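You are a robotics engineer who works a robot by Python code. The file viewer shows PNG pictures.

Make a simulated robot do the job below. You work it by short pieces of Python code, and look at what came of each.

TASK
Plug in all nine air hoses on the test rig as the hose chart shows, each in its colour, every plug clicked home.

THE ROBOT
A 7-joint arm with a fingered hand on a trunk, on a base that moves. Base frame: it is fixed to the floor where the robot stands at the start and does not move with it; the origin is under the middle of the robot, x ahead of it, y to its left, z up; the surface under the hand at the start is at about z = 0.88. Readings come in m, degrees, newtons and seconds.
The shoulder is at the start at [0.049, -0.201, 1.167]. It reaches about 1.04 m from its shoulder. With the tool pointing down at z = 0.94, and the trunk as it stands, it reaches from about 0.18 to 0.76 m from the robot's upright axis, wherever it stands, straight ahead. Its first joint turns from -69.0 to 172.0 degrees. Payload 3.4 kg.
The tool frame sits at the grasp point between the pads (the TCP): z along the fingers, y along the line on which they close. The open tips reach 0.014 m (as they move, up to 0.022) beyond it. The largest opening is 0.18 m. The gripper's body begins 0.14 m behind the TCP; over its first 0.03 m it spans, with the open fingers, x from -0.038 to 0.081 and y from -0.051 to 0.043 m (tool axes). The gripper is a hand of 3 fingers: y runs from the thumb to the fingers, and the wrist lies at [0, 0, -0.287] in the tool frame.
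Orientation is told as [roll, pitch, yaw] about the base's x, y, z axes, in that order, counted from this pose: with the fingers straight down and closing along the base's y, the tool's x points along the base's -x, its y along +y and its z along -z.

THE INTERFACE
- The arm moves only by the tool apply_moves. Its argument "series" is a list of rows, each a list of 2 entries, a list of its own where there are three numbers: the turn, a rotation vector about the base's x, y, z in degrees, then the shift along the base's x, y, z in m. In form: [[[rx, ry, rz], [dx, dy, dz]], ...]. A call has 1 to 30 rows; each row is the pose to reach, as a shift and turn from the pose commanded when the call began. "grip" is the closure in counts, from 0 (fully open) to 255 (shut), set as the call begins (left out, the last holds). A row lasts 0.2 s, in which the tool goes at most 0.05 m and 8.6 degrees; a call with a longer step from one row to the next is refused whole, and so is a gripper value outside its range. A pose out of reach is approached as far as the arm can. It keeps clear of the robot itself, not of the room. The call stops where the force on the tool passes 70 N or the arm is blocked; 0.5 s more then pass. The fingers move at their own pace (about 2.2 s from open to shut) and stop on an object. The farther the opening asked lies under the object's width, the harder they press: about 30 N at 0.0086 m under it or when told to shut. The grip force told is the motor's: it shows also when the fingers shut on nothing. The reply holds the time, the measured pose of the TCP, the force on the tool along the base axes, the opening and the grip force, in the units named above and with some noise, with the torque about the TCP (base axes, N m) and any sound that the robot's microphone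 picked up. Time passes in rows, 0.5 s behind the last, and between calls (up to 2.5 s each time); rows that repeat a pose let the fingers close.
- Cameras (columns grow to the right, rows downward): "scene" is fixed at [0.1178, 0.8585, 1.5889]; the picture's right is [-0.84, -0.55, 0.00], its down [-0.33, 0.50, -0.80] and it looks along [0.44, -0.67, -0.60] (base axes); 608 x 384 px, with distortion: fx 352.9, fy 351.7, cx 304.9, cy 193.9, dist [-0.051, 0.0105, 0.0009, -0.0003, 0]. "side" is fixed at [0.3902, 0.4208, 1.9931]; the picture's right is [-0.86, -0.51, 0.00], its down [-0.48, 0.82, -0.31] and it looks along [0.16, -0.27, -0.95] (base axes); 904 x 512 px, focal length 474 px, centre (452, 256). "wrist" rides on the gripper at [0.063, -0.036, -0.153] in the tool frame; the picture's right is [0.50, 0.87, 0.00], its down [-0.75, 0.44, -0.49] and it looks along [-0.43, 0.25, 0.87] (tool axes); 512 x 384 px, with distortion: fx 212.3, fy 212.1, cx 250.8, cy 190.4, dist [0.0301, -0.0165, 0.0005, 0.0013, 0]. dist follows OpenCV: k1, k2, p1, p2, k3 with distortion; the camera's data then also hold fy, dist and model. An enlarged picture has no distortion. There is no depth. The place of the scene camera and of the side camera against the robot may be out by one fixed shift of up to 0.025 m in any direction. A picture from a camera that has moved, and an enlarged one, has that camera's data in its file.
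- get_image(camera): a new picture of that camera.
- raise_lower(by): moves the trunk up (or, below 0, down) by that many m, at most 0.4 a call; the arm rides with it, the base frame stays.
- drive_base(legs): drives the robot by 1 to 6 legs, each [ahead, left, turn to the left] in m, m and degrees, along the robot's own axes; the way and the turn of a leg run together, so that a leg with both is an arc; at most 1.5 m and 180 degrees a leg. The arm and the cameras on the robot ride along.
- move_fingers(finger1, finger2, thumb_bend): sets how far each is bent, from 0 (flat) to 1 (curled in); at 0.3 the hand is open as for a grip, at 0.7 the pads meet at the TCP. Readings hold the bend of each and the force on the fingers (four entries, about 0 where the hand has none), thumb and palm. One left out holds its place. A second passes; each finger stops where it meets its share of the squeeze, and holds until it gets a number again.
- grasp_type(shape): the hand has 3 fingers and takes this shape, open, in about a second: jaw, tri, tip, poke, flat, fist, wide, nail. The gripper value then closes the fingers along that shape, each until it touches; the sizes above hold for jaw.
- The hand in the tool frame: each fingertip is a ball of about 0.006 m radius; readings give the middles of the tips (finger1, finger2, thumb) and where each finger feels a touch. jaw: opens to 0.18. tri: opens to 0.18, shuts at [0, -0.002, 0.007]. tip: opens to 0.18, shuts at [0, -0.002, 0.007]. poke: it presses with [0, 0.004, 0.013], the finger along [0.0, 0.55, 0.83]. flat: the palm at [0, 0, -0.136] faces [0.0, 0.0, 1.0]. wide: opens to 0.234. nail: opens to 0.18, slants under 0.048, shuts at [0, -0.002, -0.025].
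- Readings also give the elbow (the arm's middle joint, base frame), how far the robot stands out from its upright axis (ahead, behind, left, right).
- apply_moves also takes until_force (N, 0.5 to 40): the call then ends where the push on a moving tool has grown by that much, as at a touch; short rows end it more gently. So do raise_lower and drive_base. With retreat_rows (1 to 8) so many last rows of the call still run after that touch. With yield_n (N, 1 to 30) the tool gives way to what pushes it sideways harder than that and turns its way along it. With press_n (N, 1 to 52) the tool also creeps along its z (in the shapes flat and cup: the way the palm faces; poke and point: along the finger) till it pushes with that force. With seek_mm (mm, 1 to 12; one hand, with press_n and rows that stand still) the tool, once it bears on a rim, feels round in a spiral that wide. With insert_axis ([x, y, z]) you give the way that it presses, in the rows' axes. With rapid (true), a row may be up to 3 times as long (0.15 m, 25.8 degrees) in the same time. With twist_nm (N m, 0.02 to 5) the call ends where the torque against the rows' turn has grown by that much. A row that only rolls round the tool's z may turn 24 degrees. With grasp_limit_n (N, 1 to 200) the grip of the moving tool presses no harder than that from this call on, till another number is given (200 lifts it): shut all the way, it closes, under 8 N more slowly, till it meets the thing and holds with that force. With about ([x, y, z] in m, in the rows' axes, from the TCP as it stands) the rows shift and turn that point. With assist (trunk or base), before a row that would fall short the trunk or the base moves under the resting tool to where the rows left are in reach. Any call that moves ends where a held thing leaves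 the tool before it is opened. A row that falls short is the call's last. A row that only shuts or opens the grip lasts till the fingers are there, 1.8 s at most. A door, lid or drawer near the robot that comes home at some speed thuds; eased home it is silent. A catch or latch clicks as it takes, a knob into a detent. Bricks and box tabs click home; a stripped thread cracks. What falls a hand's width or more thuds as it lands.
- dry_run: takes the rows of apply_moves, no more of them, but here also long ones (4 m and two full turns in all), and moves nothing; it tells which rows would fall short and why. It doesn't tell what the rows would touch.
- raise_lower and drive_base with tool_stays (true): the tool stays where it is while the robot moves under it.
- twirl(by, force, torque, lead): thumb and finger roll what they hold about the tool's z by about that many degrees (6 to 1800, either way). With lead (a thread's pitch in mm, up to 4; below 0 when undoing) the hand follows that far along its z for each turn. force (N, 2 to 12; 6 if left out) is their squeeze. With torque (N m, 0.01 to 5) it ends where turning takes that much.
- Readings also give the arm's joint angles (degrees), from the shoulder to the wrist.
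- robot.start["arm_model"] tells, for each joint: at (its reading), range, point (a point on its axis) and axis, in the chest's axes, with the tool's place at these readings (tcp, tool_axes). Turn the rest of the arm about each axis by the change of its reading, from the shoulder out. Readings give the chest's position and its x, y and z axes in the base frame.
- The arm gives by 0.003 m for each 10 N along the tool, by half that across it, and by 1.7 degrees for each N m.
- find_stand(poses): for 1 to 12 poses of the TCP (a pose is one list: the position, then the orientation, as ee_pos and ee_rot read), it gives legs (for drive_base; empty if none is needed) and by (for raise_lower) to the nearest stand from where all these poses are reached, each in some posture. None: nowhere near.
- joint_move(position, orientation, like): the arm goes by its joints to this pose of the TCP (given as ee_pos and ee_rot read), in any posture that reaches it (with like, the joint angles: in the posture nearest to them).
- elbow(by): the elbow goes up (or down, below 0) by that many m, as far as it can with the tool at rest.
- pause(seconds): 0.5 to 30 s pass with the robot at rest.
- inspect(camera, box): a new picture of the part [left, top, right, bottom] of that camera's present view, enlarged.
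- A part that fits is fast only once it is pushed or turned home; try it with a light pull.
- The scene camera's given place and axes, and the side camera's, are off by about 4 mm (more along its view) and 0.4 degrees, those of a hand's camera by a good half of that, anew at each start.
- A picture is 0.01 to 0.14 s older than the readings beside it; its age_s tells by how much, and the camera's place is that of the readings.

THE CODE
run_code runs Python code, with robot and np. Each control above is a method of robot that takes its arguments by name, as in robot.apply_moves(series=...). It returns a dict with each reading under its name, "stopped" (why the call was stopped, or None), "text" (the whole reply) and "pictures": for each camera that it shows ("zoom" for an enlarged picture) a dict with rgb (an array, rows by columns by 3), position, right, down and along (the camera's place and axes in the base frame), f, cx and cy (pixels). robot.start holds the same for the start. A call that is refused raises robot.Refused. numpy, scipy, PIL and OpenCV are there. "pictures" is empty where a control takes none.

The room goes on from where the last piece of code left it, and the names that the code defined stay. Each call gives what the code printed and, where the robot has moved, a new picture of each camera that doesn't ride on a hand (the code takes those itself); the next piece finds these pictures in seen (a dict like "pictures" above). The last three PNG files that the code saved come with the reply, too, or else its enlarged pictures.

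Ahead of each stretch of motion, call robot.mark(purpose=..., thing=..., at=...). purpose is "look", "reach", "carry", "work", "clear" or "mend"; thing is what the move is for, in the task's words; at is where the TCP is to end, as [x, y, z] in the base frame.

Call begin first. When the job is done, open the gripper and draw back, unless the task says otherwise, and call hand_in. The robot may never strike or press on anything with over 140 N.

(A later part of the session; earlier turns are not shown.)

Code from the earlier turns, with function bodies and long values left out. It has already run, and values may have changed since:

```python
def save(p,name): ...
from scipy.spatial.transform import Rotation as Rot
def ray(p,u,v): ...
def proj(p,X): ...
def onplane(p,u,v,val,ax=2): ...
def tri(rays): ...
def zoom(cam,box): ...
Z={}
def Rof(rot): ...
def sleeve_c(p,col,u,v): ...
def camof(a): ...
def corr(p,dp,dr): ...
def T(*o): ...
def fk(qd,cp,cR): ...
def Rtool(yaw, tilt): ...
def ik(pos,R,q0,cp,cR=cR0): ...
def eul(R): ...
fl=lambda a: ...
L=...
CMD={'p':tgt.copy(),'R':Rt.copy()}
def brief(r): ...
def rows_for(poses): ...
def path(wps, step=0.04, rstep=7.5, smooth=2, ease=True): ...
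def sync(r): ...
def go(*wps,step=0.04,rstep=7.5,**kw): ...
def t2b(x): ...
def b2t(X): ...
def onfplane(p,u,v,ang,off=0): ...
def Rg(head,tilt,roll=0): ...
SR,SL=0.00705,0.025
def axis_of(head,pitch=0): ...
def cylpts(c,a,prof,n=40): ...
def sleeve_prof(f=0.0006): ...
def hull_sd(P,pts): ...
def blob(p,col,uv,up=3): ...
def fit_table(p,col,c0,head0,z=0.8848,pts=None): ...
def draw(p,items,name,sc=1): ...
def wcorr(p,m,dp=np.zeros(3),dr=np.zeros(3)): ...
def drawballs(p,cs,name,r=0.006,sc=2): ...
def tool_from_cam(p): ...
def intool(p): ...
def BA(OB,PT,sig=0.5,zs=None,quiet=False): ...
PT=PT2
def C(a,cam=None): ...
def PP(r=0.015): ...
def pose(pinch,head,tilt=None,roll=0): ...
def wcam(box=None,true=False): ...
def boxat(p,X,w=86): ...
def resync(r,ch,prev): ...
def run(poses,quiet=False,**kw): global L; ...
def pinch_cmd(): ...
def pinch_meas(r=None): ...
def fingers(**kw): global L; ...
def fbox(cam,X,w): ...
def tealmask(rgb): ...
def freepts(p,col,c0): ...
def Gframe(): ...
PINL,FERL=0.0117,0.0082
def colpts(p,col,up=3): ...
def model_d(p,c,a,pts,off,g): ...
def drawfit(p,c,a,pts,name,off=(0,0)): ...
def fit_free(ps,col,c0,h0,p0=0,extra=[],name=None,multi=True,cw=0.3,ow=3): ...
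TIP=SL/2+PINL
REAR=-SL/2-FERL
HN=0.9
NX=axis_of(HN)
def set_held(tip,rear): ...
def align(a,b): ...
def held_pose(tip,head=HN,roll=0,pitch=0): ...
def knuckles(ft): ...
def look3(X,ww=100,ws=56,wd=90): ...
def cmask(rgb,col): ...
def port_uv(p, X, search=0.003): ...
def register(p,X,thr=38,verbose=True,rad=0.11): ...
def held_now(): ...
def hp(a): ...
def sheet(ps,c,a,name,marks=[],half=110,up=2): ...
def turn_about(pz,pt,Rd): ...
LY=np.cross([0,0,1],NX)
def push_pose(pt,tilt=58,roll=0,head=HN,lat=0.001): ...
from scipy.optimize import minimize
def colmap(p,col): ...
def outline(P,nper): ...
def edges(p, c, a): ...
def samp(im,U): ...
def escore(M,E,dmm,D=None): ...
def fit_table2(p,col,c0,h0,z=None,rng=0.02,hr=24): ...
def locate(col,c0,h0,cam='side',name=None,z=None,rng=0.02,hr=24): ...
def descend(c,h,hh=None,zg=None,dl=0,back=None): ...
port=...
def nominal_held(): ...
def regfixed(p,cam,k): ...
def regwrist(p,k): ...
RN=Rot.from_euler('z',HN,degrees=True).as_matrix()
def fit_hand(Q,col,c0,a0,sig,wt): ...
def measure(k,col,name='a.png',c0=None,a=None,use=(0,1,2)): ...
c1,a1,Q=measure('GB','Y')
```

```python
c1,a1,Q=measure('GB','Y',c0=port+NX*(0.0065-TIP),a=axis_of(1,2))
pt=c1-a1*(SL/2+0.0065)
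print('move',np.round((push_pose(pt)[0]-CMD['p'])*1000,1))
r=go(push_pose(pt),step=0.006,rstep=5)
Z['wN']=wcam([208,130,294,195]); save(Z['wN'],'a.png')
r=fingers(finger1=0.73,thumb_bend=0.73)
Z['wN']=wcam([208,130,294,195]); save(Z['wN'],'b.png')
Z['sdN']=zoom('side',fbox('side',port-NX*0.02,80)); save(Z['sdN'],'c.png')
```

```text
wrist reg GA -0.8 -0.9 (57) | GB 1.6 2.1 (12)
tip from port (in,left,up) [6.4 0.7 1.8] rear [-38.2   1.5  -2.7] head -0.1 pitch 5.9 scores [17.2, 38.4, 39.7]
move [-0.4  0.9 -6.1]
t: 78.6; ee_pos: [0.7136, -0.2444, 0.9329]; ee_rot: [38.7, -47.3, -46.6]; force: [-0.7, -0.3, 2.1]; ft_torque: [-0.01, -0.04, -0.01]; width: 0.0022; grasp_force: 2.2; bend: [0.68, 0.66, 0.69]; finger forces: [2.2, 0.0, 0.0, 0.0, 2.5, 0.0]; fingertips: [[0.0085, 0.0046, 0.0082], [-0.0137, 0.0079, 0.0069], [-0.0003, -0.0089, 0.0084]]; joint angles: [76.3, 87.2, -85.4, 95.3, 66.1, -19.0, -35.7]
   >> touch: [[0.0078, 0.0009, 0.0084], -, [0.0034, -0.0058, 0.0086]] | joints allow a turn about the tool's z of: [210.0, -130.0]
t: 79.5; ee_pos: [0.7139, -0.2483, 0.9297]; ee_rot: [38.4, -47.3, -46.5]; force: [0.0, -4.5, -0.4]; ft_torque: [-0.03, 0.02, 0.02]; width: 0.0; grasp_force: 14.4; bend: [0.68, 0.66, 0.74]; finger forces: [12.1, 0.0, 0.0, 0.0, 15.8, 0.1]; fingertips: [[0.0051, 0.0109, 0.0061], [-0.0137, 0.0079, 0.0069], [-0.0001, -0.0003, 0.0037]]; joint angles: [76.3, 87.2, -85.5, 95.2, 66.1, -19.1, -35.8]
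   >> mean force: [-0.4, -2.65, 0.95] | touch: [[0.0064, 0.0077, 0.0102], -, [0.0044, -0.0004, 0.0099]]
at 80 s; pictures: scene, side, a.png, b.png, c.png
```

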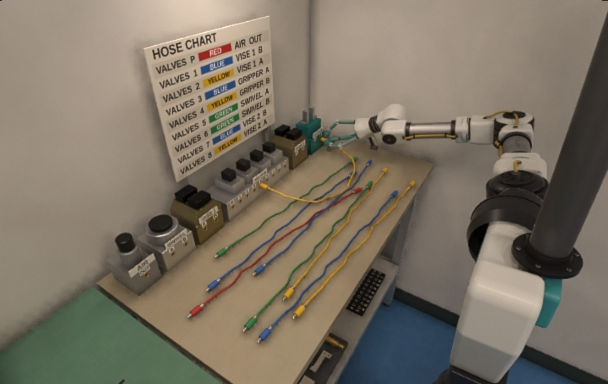

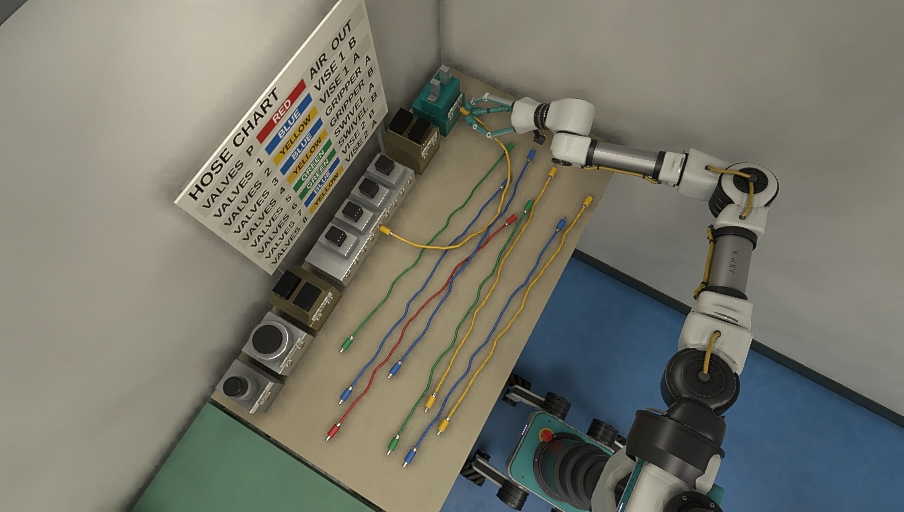

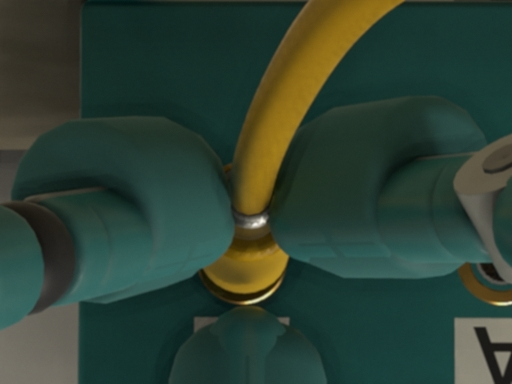

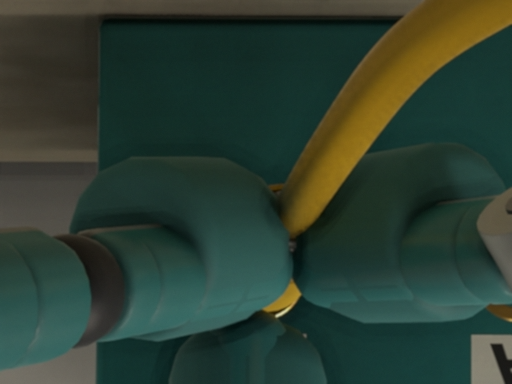

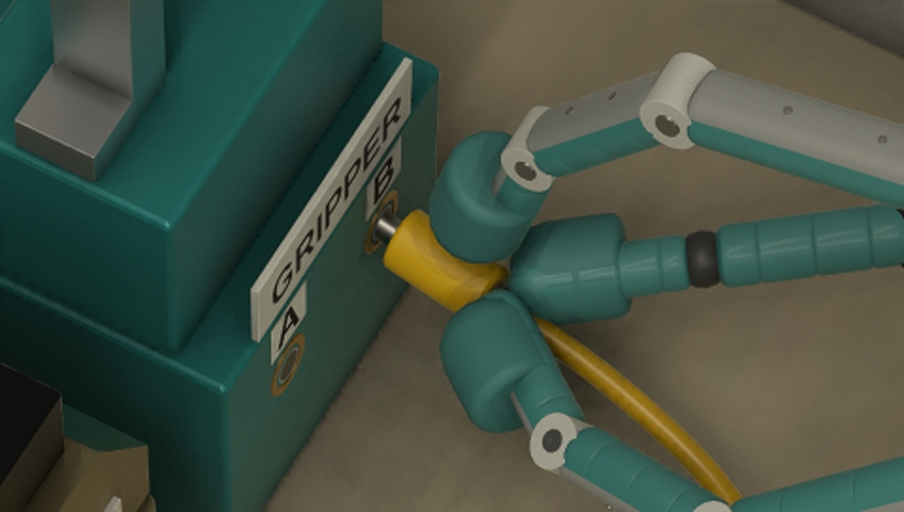

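```python
p0=(CMD['p'].copy(),CMD['R'].copy()); sh=-LY*0.005
r=run([(p0[0]+sh*f_+NX*d,p0[1]) for f_,d in ((0.6,0.001),(1,0.003),(1,0.006),(1,0.009),(1,0.012),(1,0.015))],until_force=22)
print(np.array(L['ee_pos'])-CMD['p'])
look3(port-NX*0.02,ws=50,wd=80)
```

```text
t: 81.3; ee_pos: [0.7155, -0.2485, 0.9309]; ee_rot: [38.1, -46.9, -45.7]; force: [-6.5, 0.8, 3.2]; ft_torque: [0.02, 0.03, 0.11]; width: 0.0; grasp_force: 12.2; bend: [0.69, 0.66, 0.72]; finger forces: [14.5, 0.0, 0.0, 0.1, 10.2, 0.0]; fingertips: [[0.0073, 0.0085, 0.0062], [-0.0137, 0.0079, 0.0069], [0.0004, -0.0018, 0.0065]]; joint angles: [76.5, 86.6, -84.8, 93.9, 70.8, -19.8, -40.6]
   >> touch: [[0.0074, 0.0068, 0.0119], -, [0.0026, -0.0021, 0.0113]] | joints allow a turn about the tool's z of: [210.0, -130.0] | stopped in row 6: the force on the tool changed by as much as was asked; the commanded pose now lies on the row's line, as far along as the tool got
[-0.0033  0.0007  0.    ]
at 81 s; pictures: scene, side, a.png, b.png, c.png
```

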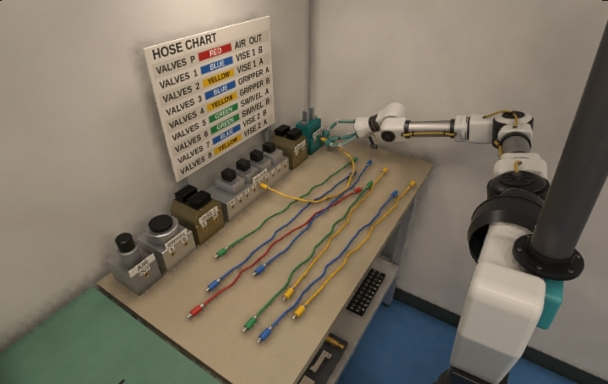

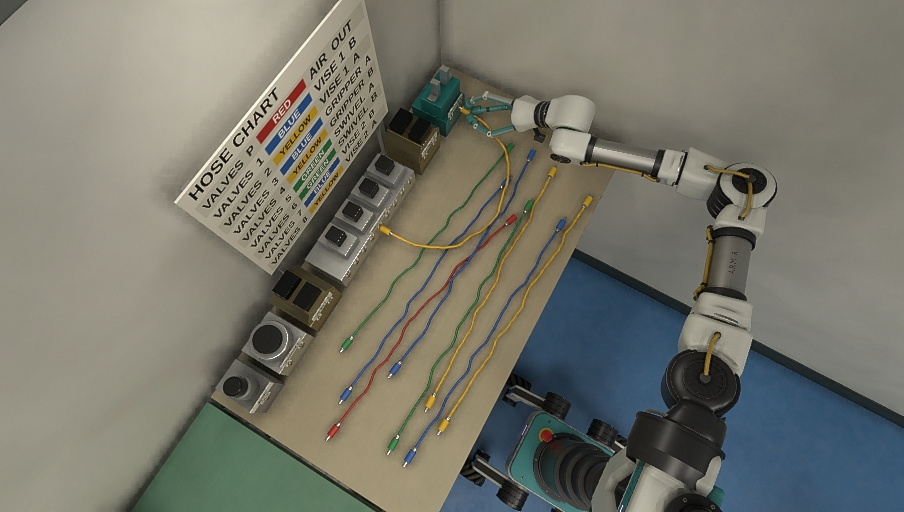

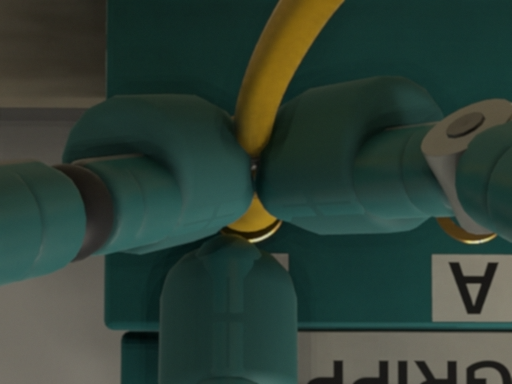

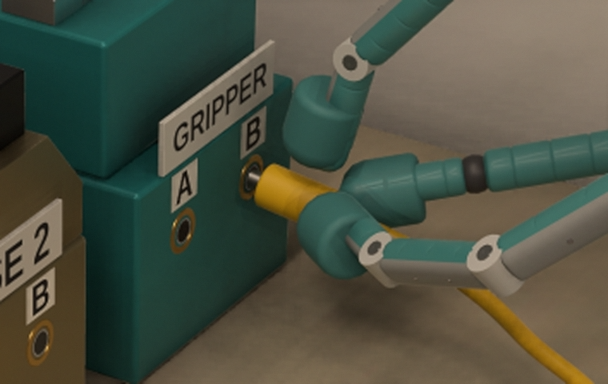

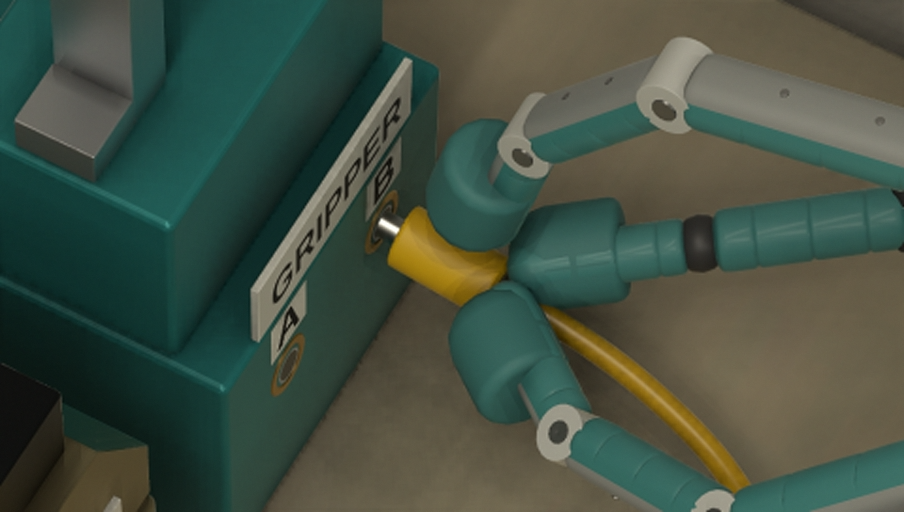

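```python
c1,a1,Q=measure('GB','Y',c0=port+NX*(0.006-TIP)+[0,0,-0.002],a=axis_of(0,6))
Rm=Rof(L['ee_rot']); print(np.round((np.array(L['ee_pos'])+np.array(L['fingertips'])@Rm.T-port)@RN*1000,1))
```

```text
wrist reg GA 0.0 0.0 (15) | GB 3.6 -3.0 (16)
tip from port (in,left,up) [6.5 0.6 1.5] rear [-37.8  -0.2  -5.8] head 1.9 pitch 9.4 scores [4.2, 36.1, 35.5]
[[-35.8   7.3   0.7]
 [-25.5  -3.7  15.4]
 [-35.   -5.1   1.3]]
at 81 s; pictures: a.png
```

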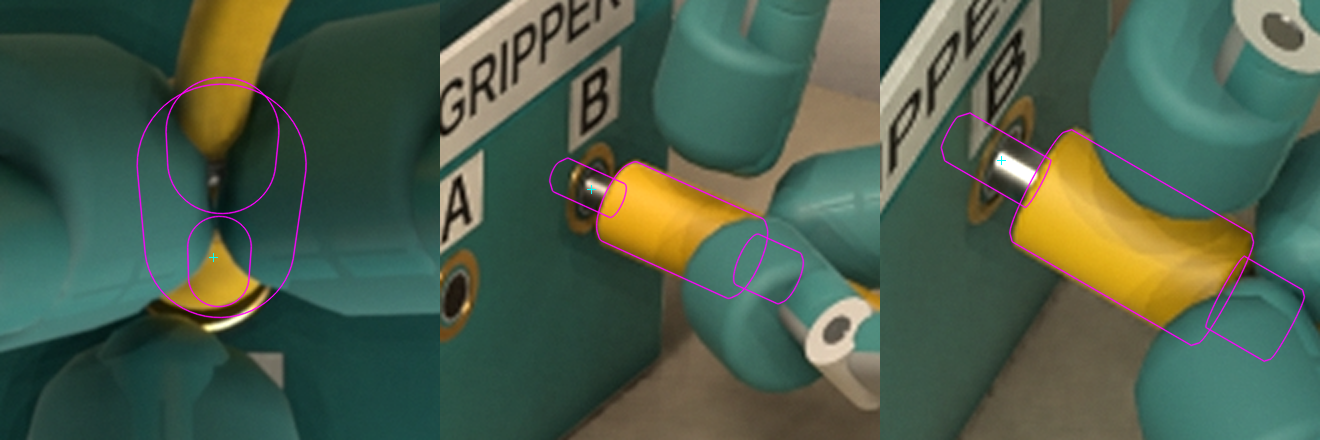

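```python
p0=(CMD['p'].copy(),CMD['R'].copy())
r=run([(p0[0]+np.array([0,0,0.007])*f_,p0[1]) for f_ in (0.35,0.7,1)])
look3(port-NX*0.02,ws=50,wd=80)
c1,a1,Q=measure('GB','Y',c0=port+NX*(0.0065-TIP),a=axis_of(1,2))
Rm=Rof(L['ee_rot']); print(np.round((np.array(L['ee_pos'])+np.array(L['fingertips'])@Rm.T-port)@RN*1000,1))
```

```text
t: 82.3; ee_pos: [0.716, -0.2495, 0.9356]; ee_rot: [38.3, -47.4, -45.9]; force: [-4.5, 0.7, -1.4]; ft_torque: [-0.05, 0.11, 0.05]; width: 0.0; grasp_force: 10.9; bend: [0.69, 0.66, 0.72]; finger forces: [11.6, 0.1, 0.1, 0.0, 9.6, 0.0]; fingertips: [[0.0073, 0.0085, 0.0062], [-0.0137, 0.0079, 0.0069], [0.0004, -0.0018, 0.0065]]; joint angles: [76.7, 87.0, -84.4, 94.4, 70.6, -20.1, -40.6]
   >> touch: [[0.0071, 0.0067, 0.012], -, [0.0042, -0.0021, 0.0106]] | joints allow a turn about the tool's z of: [210.0, -130.0]
  wrist reg GA -1.2 2.3 (14) | GB 3.2 -0.2 (18)
tip from port (in,left,up) [6.8 0.9 1. ] rear [-38.1   0.2  -1.1] head 1.9 pitch 2.7 scores [2.3, 34.3, 37.8]
[[-35.3   6.2   5.4]
 [-25.1  -4.7  20.3]
 [-34.5  -6.1   6. ]]
at 82 s; pictures: scene, side, b.png, c.png, a.png
```

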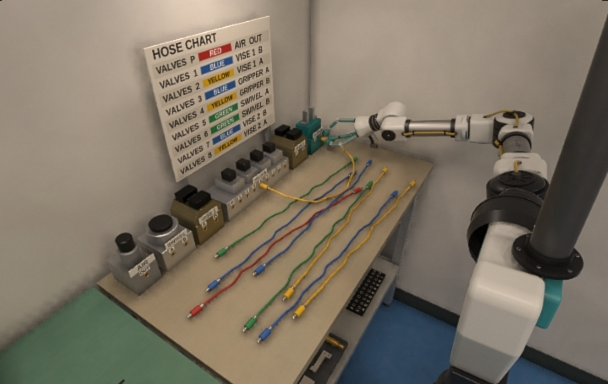

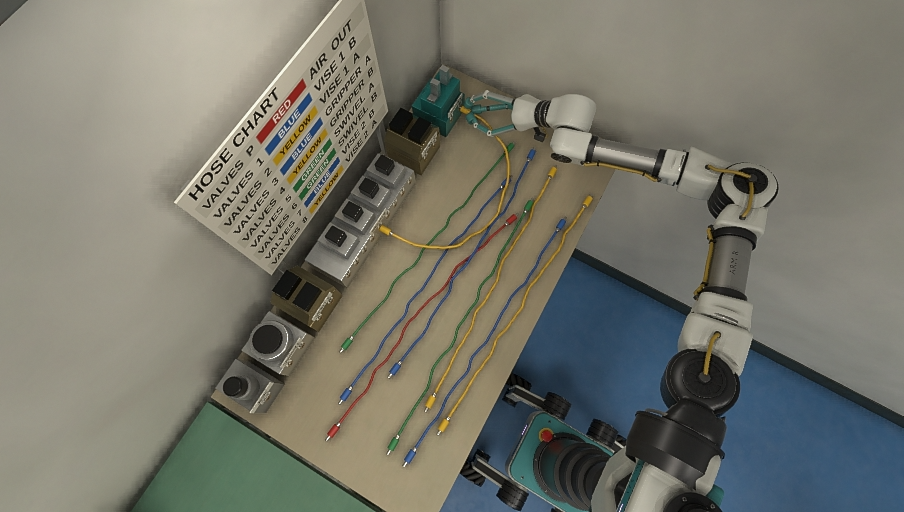

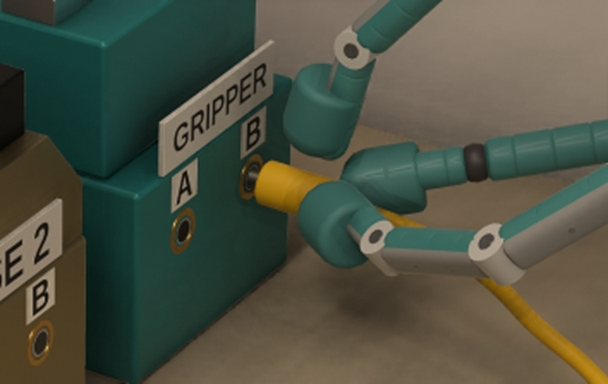

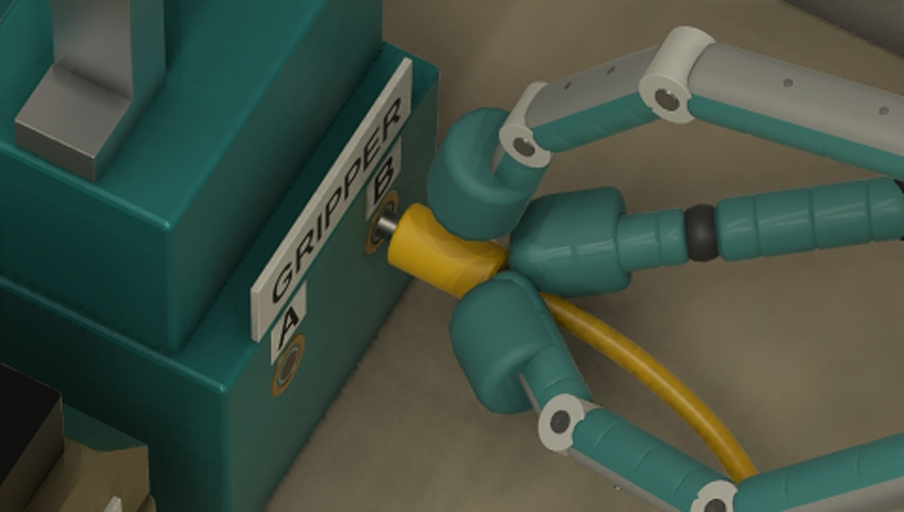

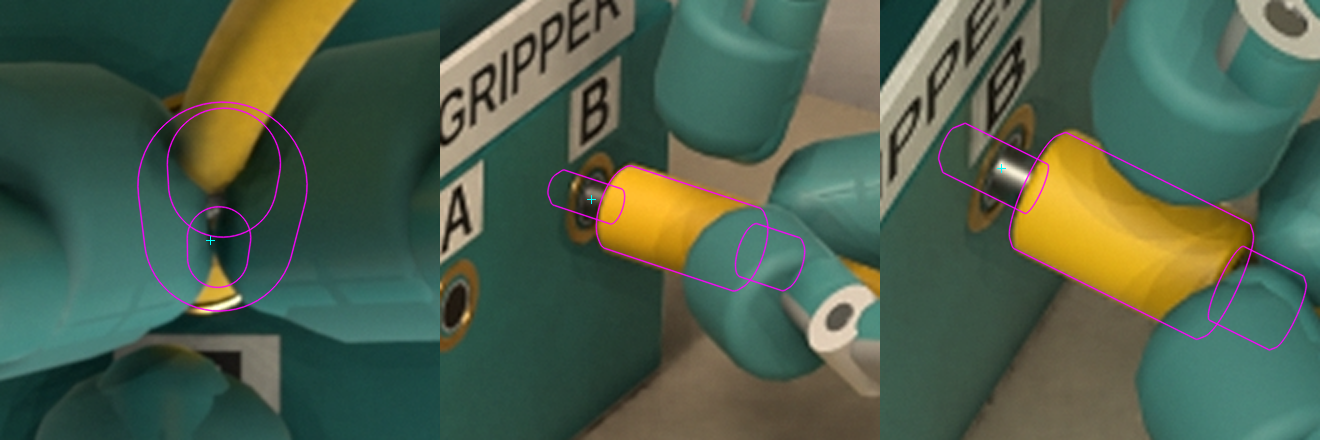

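```python
p0=(CMD['p'].copy(),CMD['R'].copy())
r=run([(p0[0]+np.array([0,0.0005,0.0012])+NX*d,p0[1]) for d in (0.001,0.003,0.005,0.007,0.009,0.011,0.013)],until_force=22)
print(np.array(L['ee_pos'])-CMD['p'])
look3(port-NX*0.02,ws=50,wd=80)
```

```text
t: 83.6; ee_pos: [0.7175, -0.2496, 0.9386]; ee_rot: [38.5, -47.1, -46.1]; force: [-2.4, 0.2, 3.5]; ft_torque: [0.05, -0.03, 0.03]; width: 0.0; grasp_force: 0.0; bend: [0.7, 0.66, 0.72]; finger forces: [0.0, 0.1, 0.0, 0.1, 0.1, 0.1]; fingertips: [[0.0037, 0.0054, 0.0049], [-0.0137, 0.0079, 0.0069], [0.0004, -0.0018, 0.0065]]; joint angles: [76.8, 86.8, -84.0, 94.2, 71.4, -20.6, -41.2]
   >> joints allow a turn about the tool's z of: [210.0, -130.0] | stopped in row 4: the held thing left the tool; the commanded pose is now the measured one
[0. 0. 0.]
at 84 s; pictures: scene, side, a.png, b.png, c.png
```

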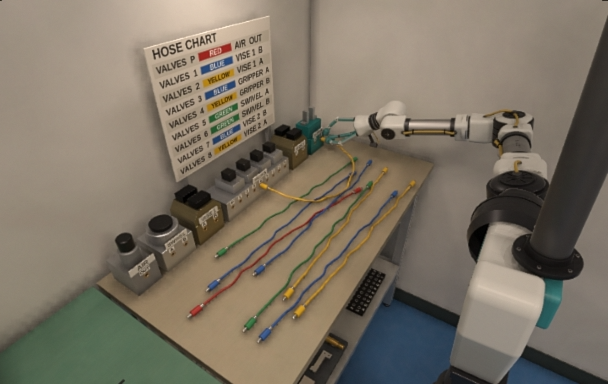

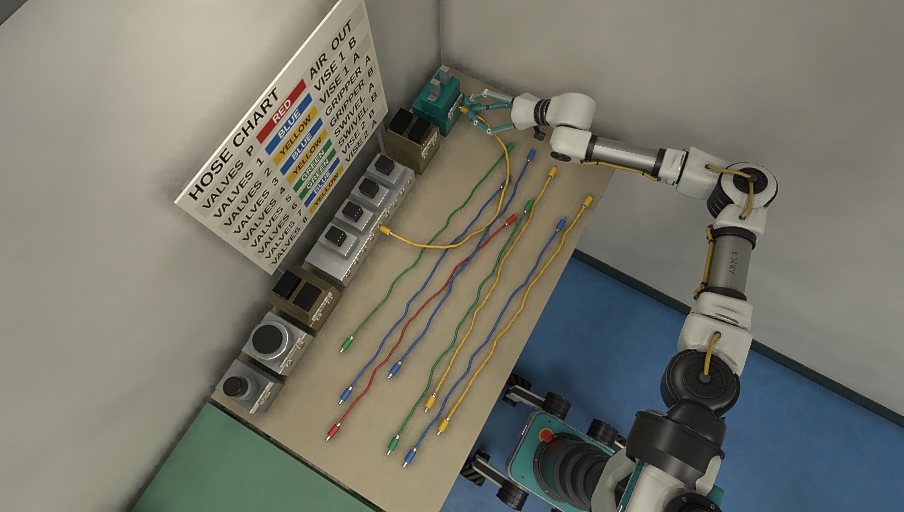

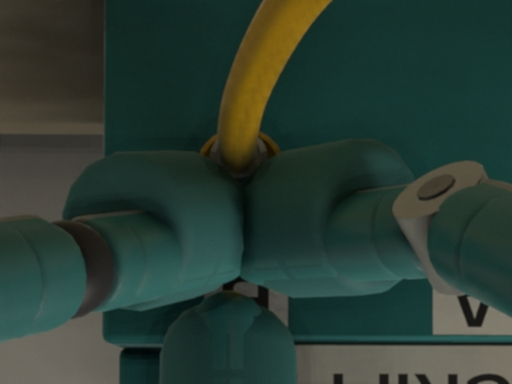

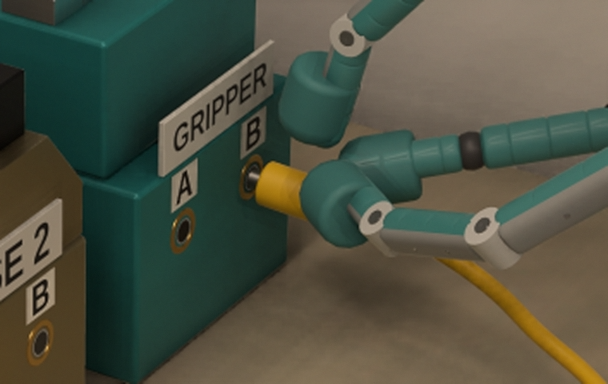

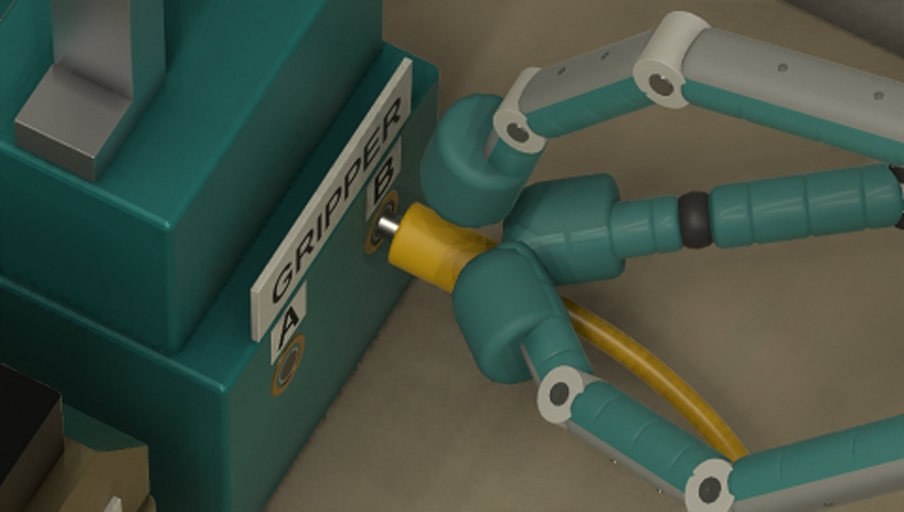

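```python
TC=np.array([0,0,0.007])
def chuck_pose(pt,tilt=62,roll=0,head=HN):
    R=Rg(head,tilt,roll); return (pt-R@TC,R)
robot.mark(purpose='mend',thing='yellow hose plug at GRIPPER B',at=fl(chuck_pose(port-NX*0.023)[0]))
pt=port+NX*(0.0066-PINL-0.0175)
p0=(CMD['p'].copy(),CMD['R'].copy())
r=run([p0]+path([chuck_pose(pt+[0,0,-0.0005])],step=0.006,rstep=4),grip=218)
look3(port-NX*0.02,ws=50,wd=80)
c1,a1,Q=measure('GB','Y',c0=port+NX*(0.0065-TIP),a=axis_of(1,4))
Rm=Rof(L['ee_rot']); print(np.round((np.array(L['ee_pos'])+np.array(L['fingertips'])@Rm.T-port)@RN*1000,1))
Z['scW']=zoom('scene',[290,95,420,185]); save(Z['scW'],'b.png')
```

```text
t: 85.8; ee_pos: [0.7269, -0.2444, 0.9277]; ee_rot: [42.8, -50.1, -49.6]; force: [0.4, 0.1, -0.4]; ft_torque: [-0.03, -0.01, 0.02]; width: 0.0248; grasp_force: 0.1; bend: [0.64, 0.64, 0.65]; finger forces: [0.0, 0.0, 0.0, 0.0, 0.0, 0.1]; fingertips: [[0.0165, 0.0098, 0.0073], [-0.016, 0.0088, 0.0073], [-0.0002, -0.0194, 0.0067]]; joint angles: [71.3, 85.9, -84.5, 92.9, 54.2, -11.5, -24.9]
   >> joints allow a turn about the tool's z of: [200.0, -150.0]
  wrist reg GA -0.9 0.8 (59) | GB -0.1 0.6 (21)
tip from port (in,left,up) [6.  1.1 0.4] rear [-38.7  -0.9  -2.3] head 3.4 pitch 3.5 scores [26.4, 54.5, 45.6]
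[[-26.4  16.8  -9.2]
 [-13.4  -0.2  15.3]
 [-27.  -16.8  -8.8]]
at 86 s; pictures: scene, side, c.png, a.png, b.png
```

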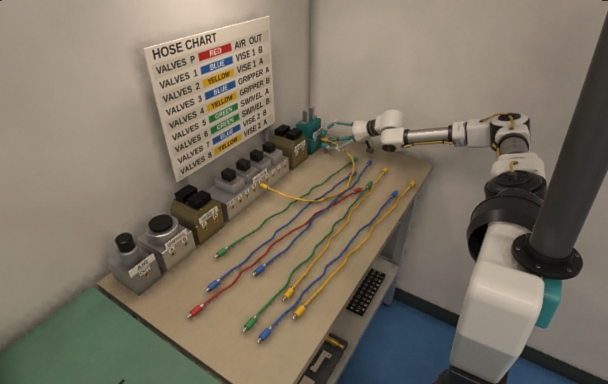

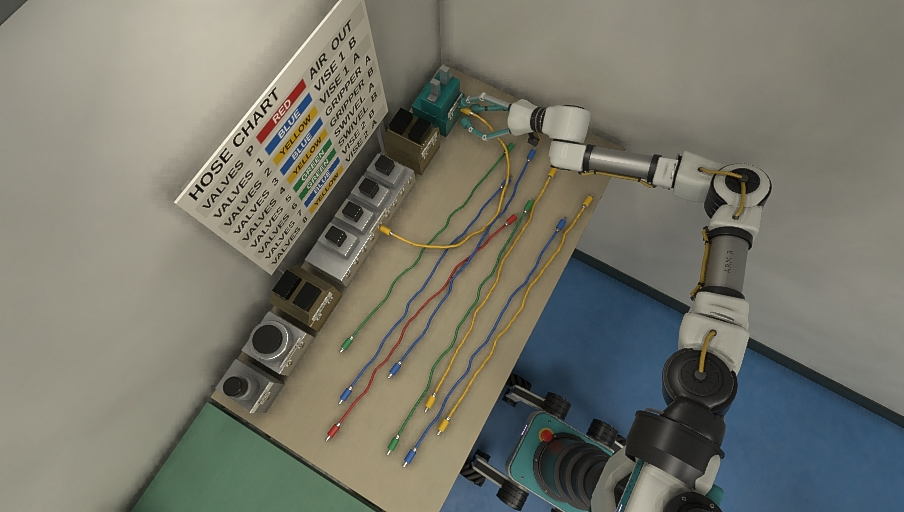

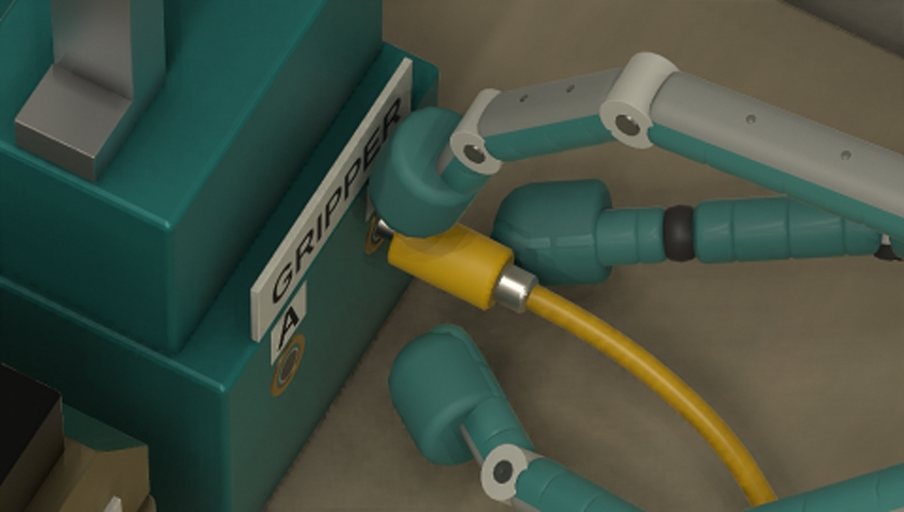

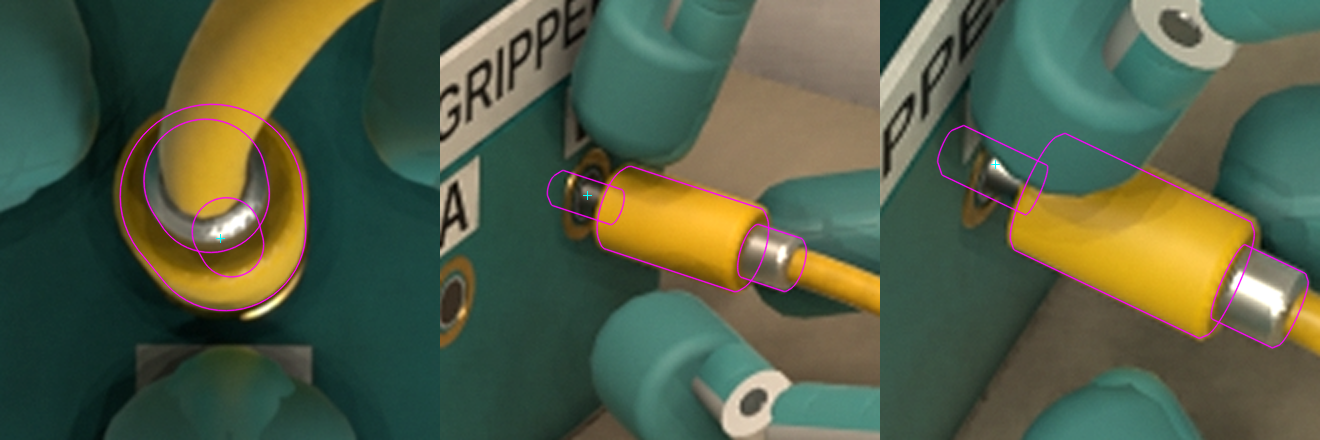

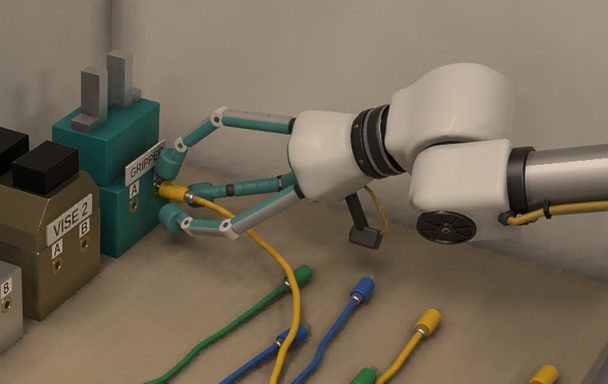

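```python
p0=(CMD['p'].copy(),CMD['R'].copy())
r=run([p0]*2,grip=255)
look3(port-NX*0.02,ws=50,wd=80)
c1,a1,Q=measure('GB','Y',c0=port+NX*(0.0065-TIP),a=axis_of(1,2))
def tipsrel():
    Rm=Rof(L['ee_rot']); print('tips',np.round((np.array(L['ee_pos'])+np.array(L['fingertips'])@Rm.T-port)@RN*1000,1).tolist(),'lag',np.round((np.array(L['ee_pos'])-CMD['p'])*1000,1))
tipsrel()
```

```text
t: 87.4; ee_pos: [0.7279, -0.2458, 0.9311]; ee_rot: [43.3, -50.4, -49.9]; force: [1.5, 0.4, 3.1]; ft_torque: [0.02, -0.13, 0.04]; width: 0.0136; grasp_force: 30.5; bend: [0.68, 0.68, 0.67]; finger forces: [27.3, 26.9, 0.0, 0.1, 27.9, 0.0]; fingertips: [[0.0091, 0.0069, 0.007], [-0.0086, 0.0056, 0.0076], [0.0005, -0.0097, 0.0058]]; joint angles: [71.2, 85.9, -84.5, 92.7, 53.9, -11.1, -24.7]
   >> mean force: [0.51, 0.11, 1.23] | touch: [[0.0068, 0.0051, 0.0062], [-0.009, 0.0033, 0.0107], [0.0005, -0.0081, 0.0046]] | joints allow a turn about the tool's z of: [200.0, -150.0]
  wrist reg GA 0.7 -0.1 (15) | GB 0.3 1.1 (23)
tip from port (in,left,up) [6.3 0.7 1. ] rear [-38.6   2.    1.9] head -0.7 pitch -1.2 scores [8.1, 19.8, 27.9]
tips [[-23.3, 9.2, -1.2], [-15.9, -0.7, 11.6], [-24.7, -9.5, -1.3]] lag [ 1.4 -1.3  3.2]
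at 87 s; pictures: scene, side, b.png, c.png, a.png
```

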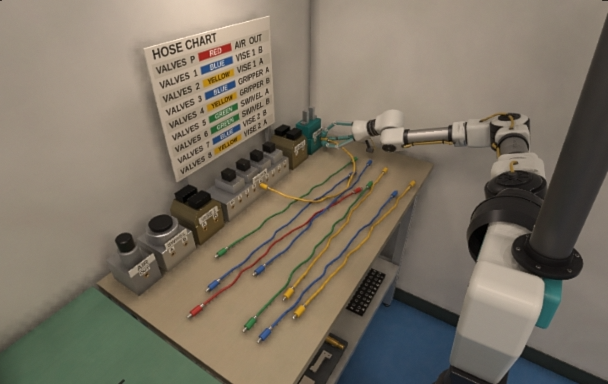

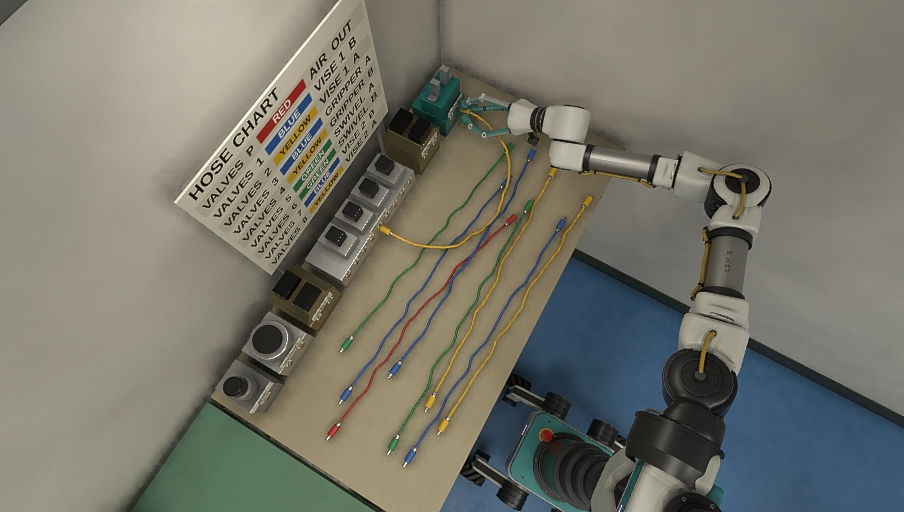

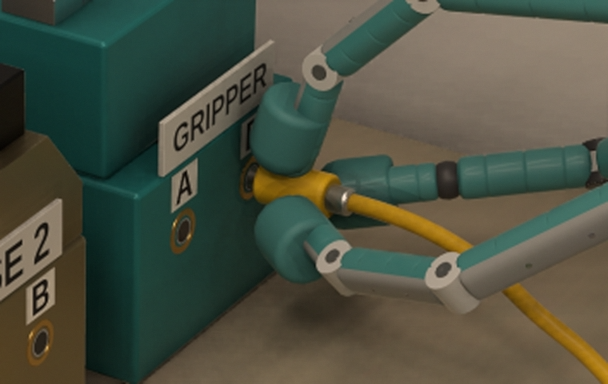

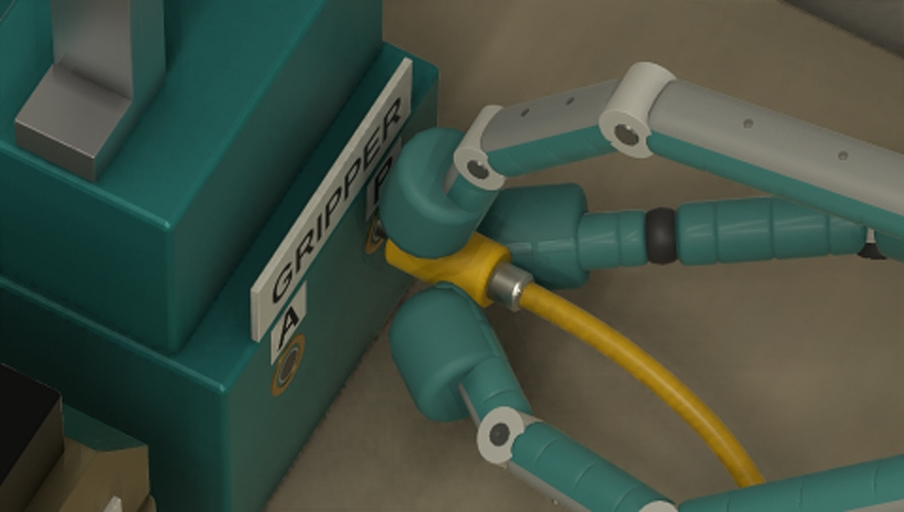

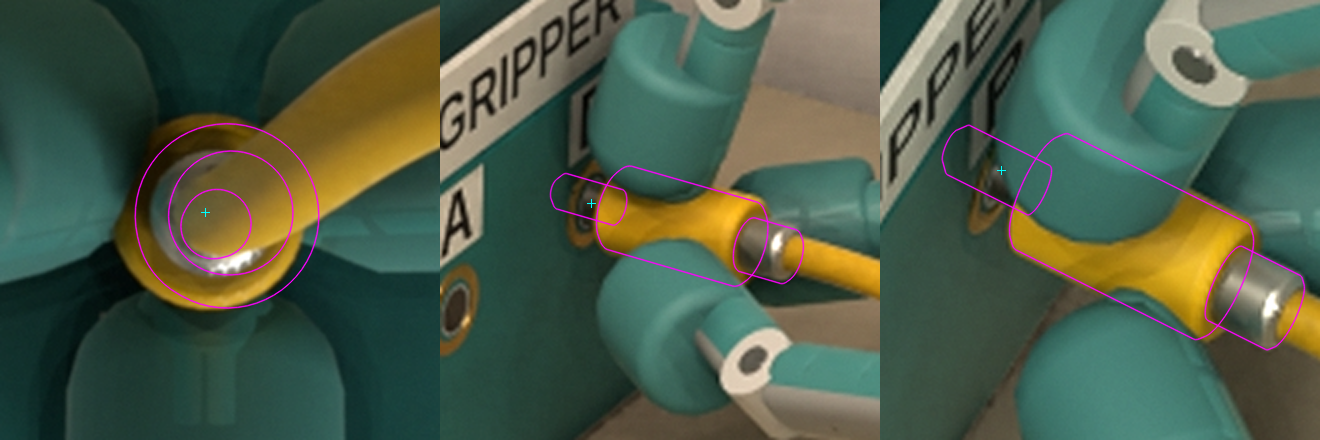

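```python
robot.mark(purpose='work',thing='yellow hose plug into GRIPPER B',at=fl(CMD['p']+NX*0.006))
p0=(CMD['p'].copy(),CMD['R'].copy())
for seg in ((0.003,0.006,0.008),(0.010,0.012),(0.014,0.016)):
    r=run([(p0[0]+NX*d,p0[1]) for d in seg],until_force=22); tipsrel()
    if 'snap' in r['text'] or r['stopped']: break
look3(port-NX*0.02,ws=50,wd=80)
```

```text
t: 88.6; ee_pos: [0.7291, -0.2452, 0.9302]; ee_rot: [43.2, -50.4, -49.9]; force: [-13.4, 2.4, 5.7]; ft_torque: [0.04, -0.13, 0.08]; width: 0.0144; grasp_force: 29.9; bend: [0.68, 0.68, 0.67]; finger forces: [30.0, 30.2, 0.1, 0.0, 29.5, 0.0]; fingertips: [[0.0094, 0.0065, 0.0075], [-0.0089, 0.0063, 0.0064], [-0.0009, -0.0099, 0.0045]]; joint angles: [71.7, 85.2, -84.6, 91.9, 56.1, -11.4, -26.9]
   >> touch: [[0.0071, 0.0051, 0.0062], [-0.0069, 0.0035, 0.0102], [0.0011, -0.0078, 0.0052]] | joints allow a turn about the tool's z of: [210.0, -230.0]
tips [[-21.9, 9.6, -2.8], [-15.5, 0.4, 11.8], [-24.2, -9.8, -0.6]] lag [-5.4 -0.8  2.3]
t: 89.5; ee_pos: [0.7305, -0.246, 0.9316]; ee_rot: [43.1, -50.4, -49.9]; force: [-18.1, 2.2, 5.3]; ft_torque: [0.03, -0.17, 0.08]; width: 0.0156; grasp_force: 30.3; bend: [0.68, 0.69, 0.66]; finger forces: [30.5, 31.5, 0.0, 0.1, 30.5, 0.1]; fingertips: [[0.0097, 0.0057, 0.0069], [-0.0084, 0.0054, 0.0063], [-0.0009, -0.0107, 0.0048]]; joint angles: [71.9, 84.9, -84.6, 91.6, 56.6, -11.8, -27.4]
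   >> touch: [[0.0081, 0.0036, 0.0053], [-0.0076, 0.0044, 0.0093], [0.0006, -0.0086, 0.0046]] | joints allow a turn about the tool's z of: [210.0, -240.0]
tips [[-21.3, 8.2, -1.7], [-14.6, -1.0, 12.4], [-22.7, -11.3, 0.3]] lag [-8.  -1.7  3.7]
t: 90.3; ee_pos: [0.7323, -0.2466, 0.9318]; ee_rot: [43.1, -50.3, -49.8]; force: [-23.1, 3.5, 5.7]; ft_torque: [0.04, -0.13, 0.09]; width: 0.0163; grasp_force: 30.1; bend: [0.68, 0.69, 0.66]; finger forces: [30.8, 31.9, 0.0, 0.0, 30.5, 0.1]; fingertips: [[0.0097, 0.0057, 0.0069], [-0.0072, 0.0062, 0.0041], [-0.0003, -0.0103, 0.0047]]; joint angles: [72.2, 84.6, -84.6, 91.3, 57.5, -12.1, -28.3]
   >> touch: [[0.0077, 0.004, 0.0061], [-0.0073, 0.0048, 0.0101], [0.0007, -0.0077, 0.0043]] | joints allow a turn about the tool's z of: [210.0, -240.0]
tips [[-19.5, 7.6, -1.5], [-15.1, -0.3, 13.1], [-21.1, -11.3, 0.3]] lag [-10.2  -2.3   3.9]
at 90 s; pictures: scene, side, a.png, b.png, c.png
```

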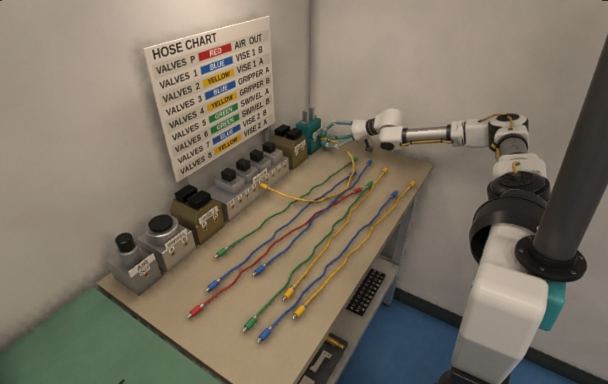

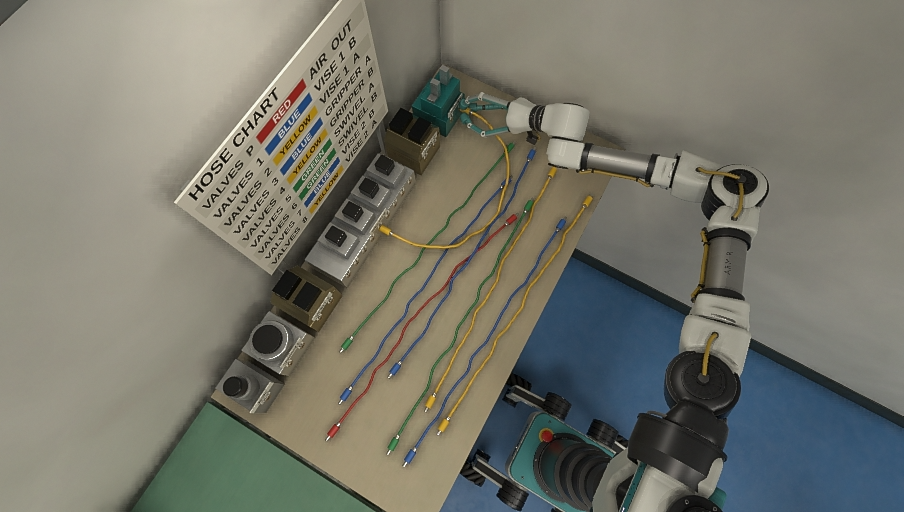

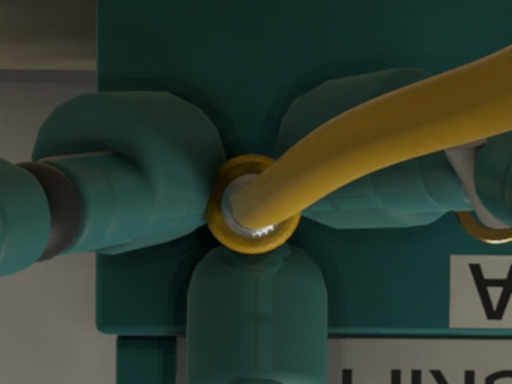

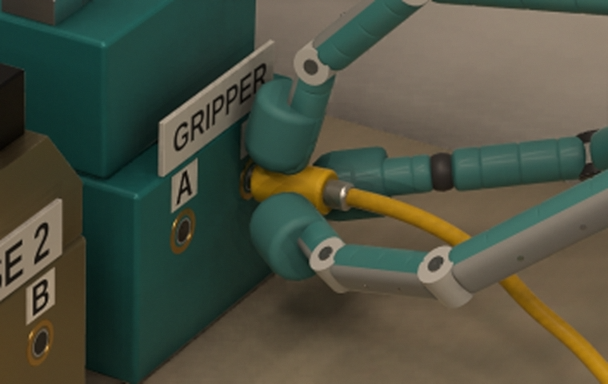

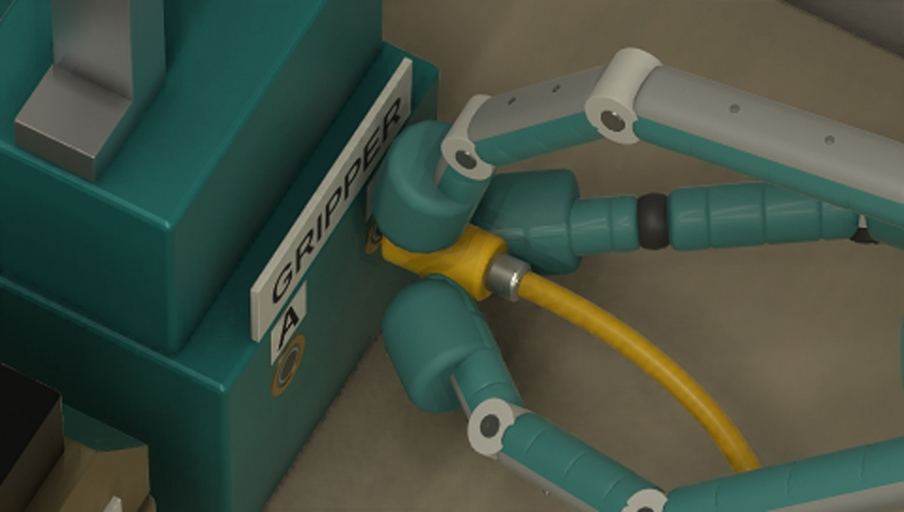

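```python
c1,a1,Q=measure('GB','Y',c0=port+NX*(0.0075-TIP),a=axis_of(3,-2))
p0=(CMD['p'].copy(),CMD['R'].copy()); piv=p0[0]+p0[1]@TC
ps=[]
for f_,d in ((0.5,0.0005),(1,0.001)):
    q=turn_about(p0,piv,Rot.from_rotvec(-LY*np.radians(4*f_)).as_matrix()); ps.append((q[0]+LY*0.003*f_+NX*d,q[1]))
r=run(ps); tipsrel()
look3(port-NX*0.02,ws=50,wd=80)
```

```text
wrist reg GA 0.9 -0.0 (16) | GB -1.1 1.9 (22)
tip from port (in,left,up) [7.8 1.5 1.9] rear [-37.1   0.    2.6] head 2.8 pitch -0.9 scores [4.5, 21.3, 27.1]
t: 91.3; ee_pos: [0.737, -0.2459, 0.9305]; ee_rot: [48.2, -52.8, -53.9]; force: [-17.6, -2.5, 4.5]; ft_torque: [0.02, -0.08, 0.02]; width: 0.0165; grasp_force: 30.0; bend: [0.68, 0.69, 0.66]; finger forces: [29.7, 29.2, 0.0, 0.0, 32.1, 0.0]; fingertips: [[0.0102, 0.0052, 0.007], [-0.0069, 0.0068, 0.0059], [-0.0003, -0.0103, 0.0047]]; joint angles: [53.3, 83.9, -69.3, 88.3, 31.5, -4.7, -4.4]
   >> touch: [[0.0088, 0.0024, 0.0054], [-0.0068, 0.0055, 0.0102], [0.001, -0.0078, 0.0034]] | joints allow a turn about the tool's z of: [350.0, -250.0] | heard: snap
tips [[-14.4, 8.0, -3.2], [-9.1, 1.0, 11.6], [-16.0, -10.7, -0.9]] lag [-6.3 -4.6  3.1]
at 91 s; pictures: scene, side, a.png, b.png, c.png
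```

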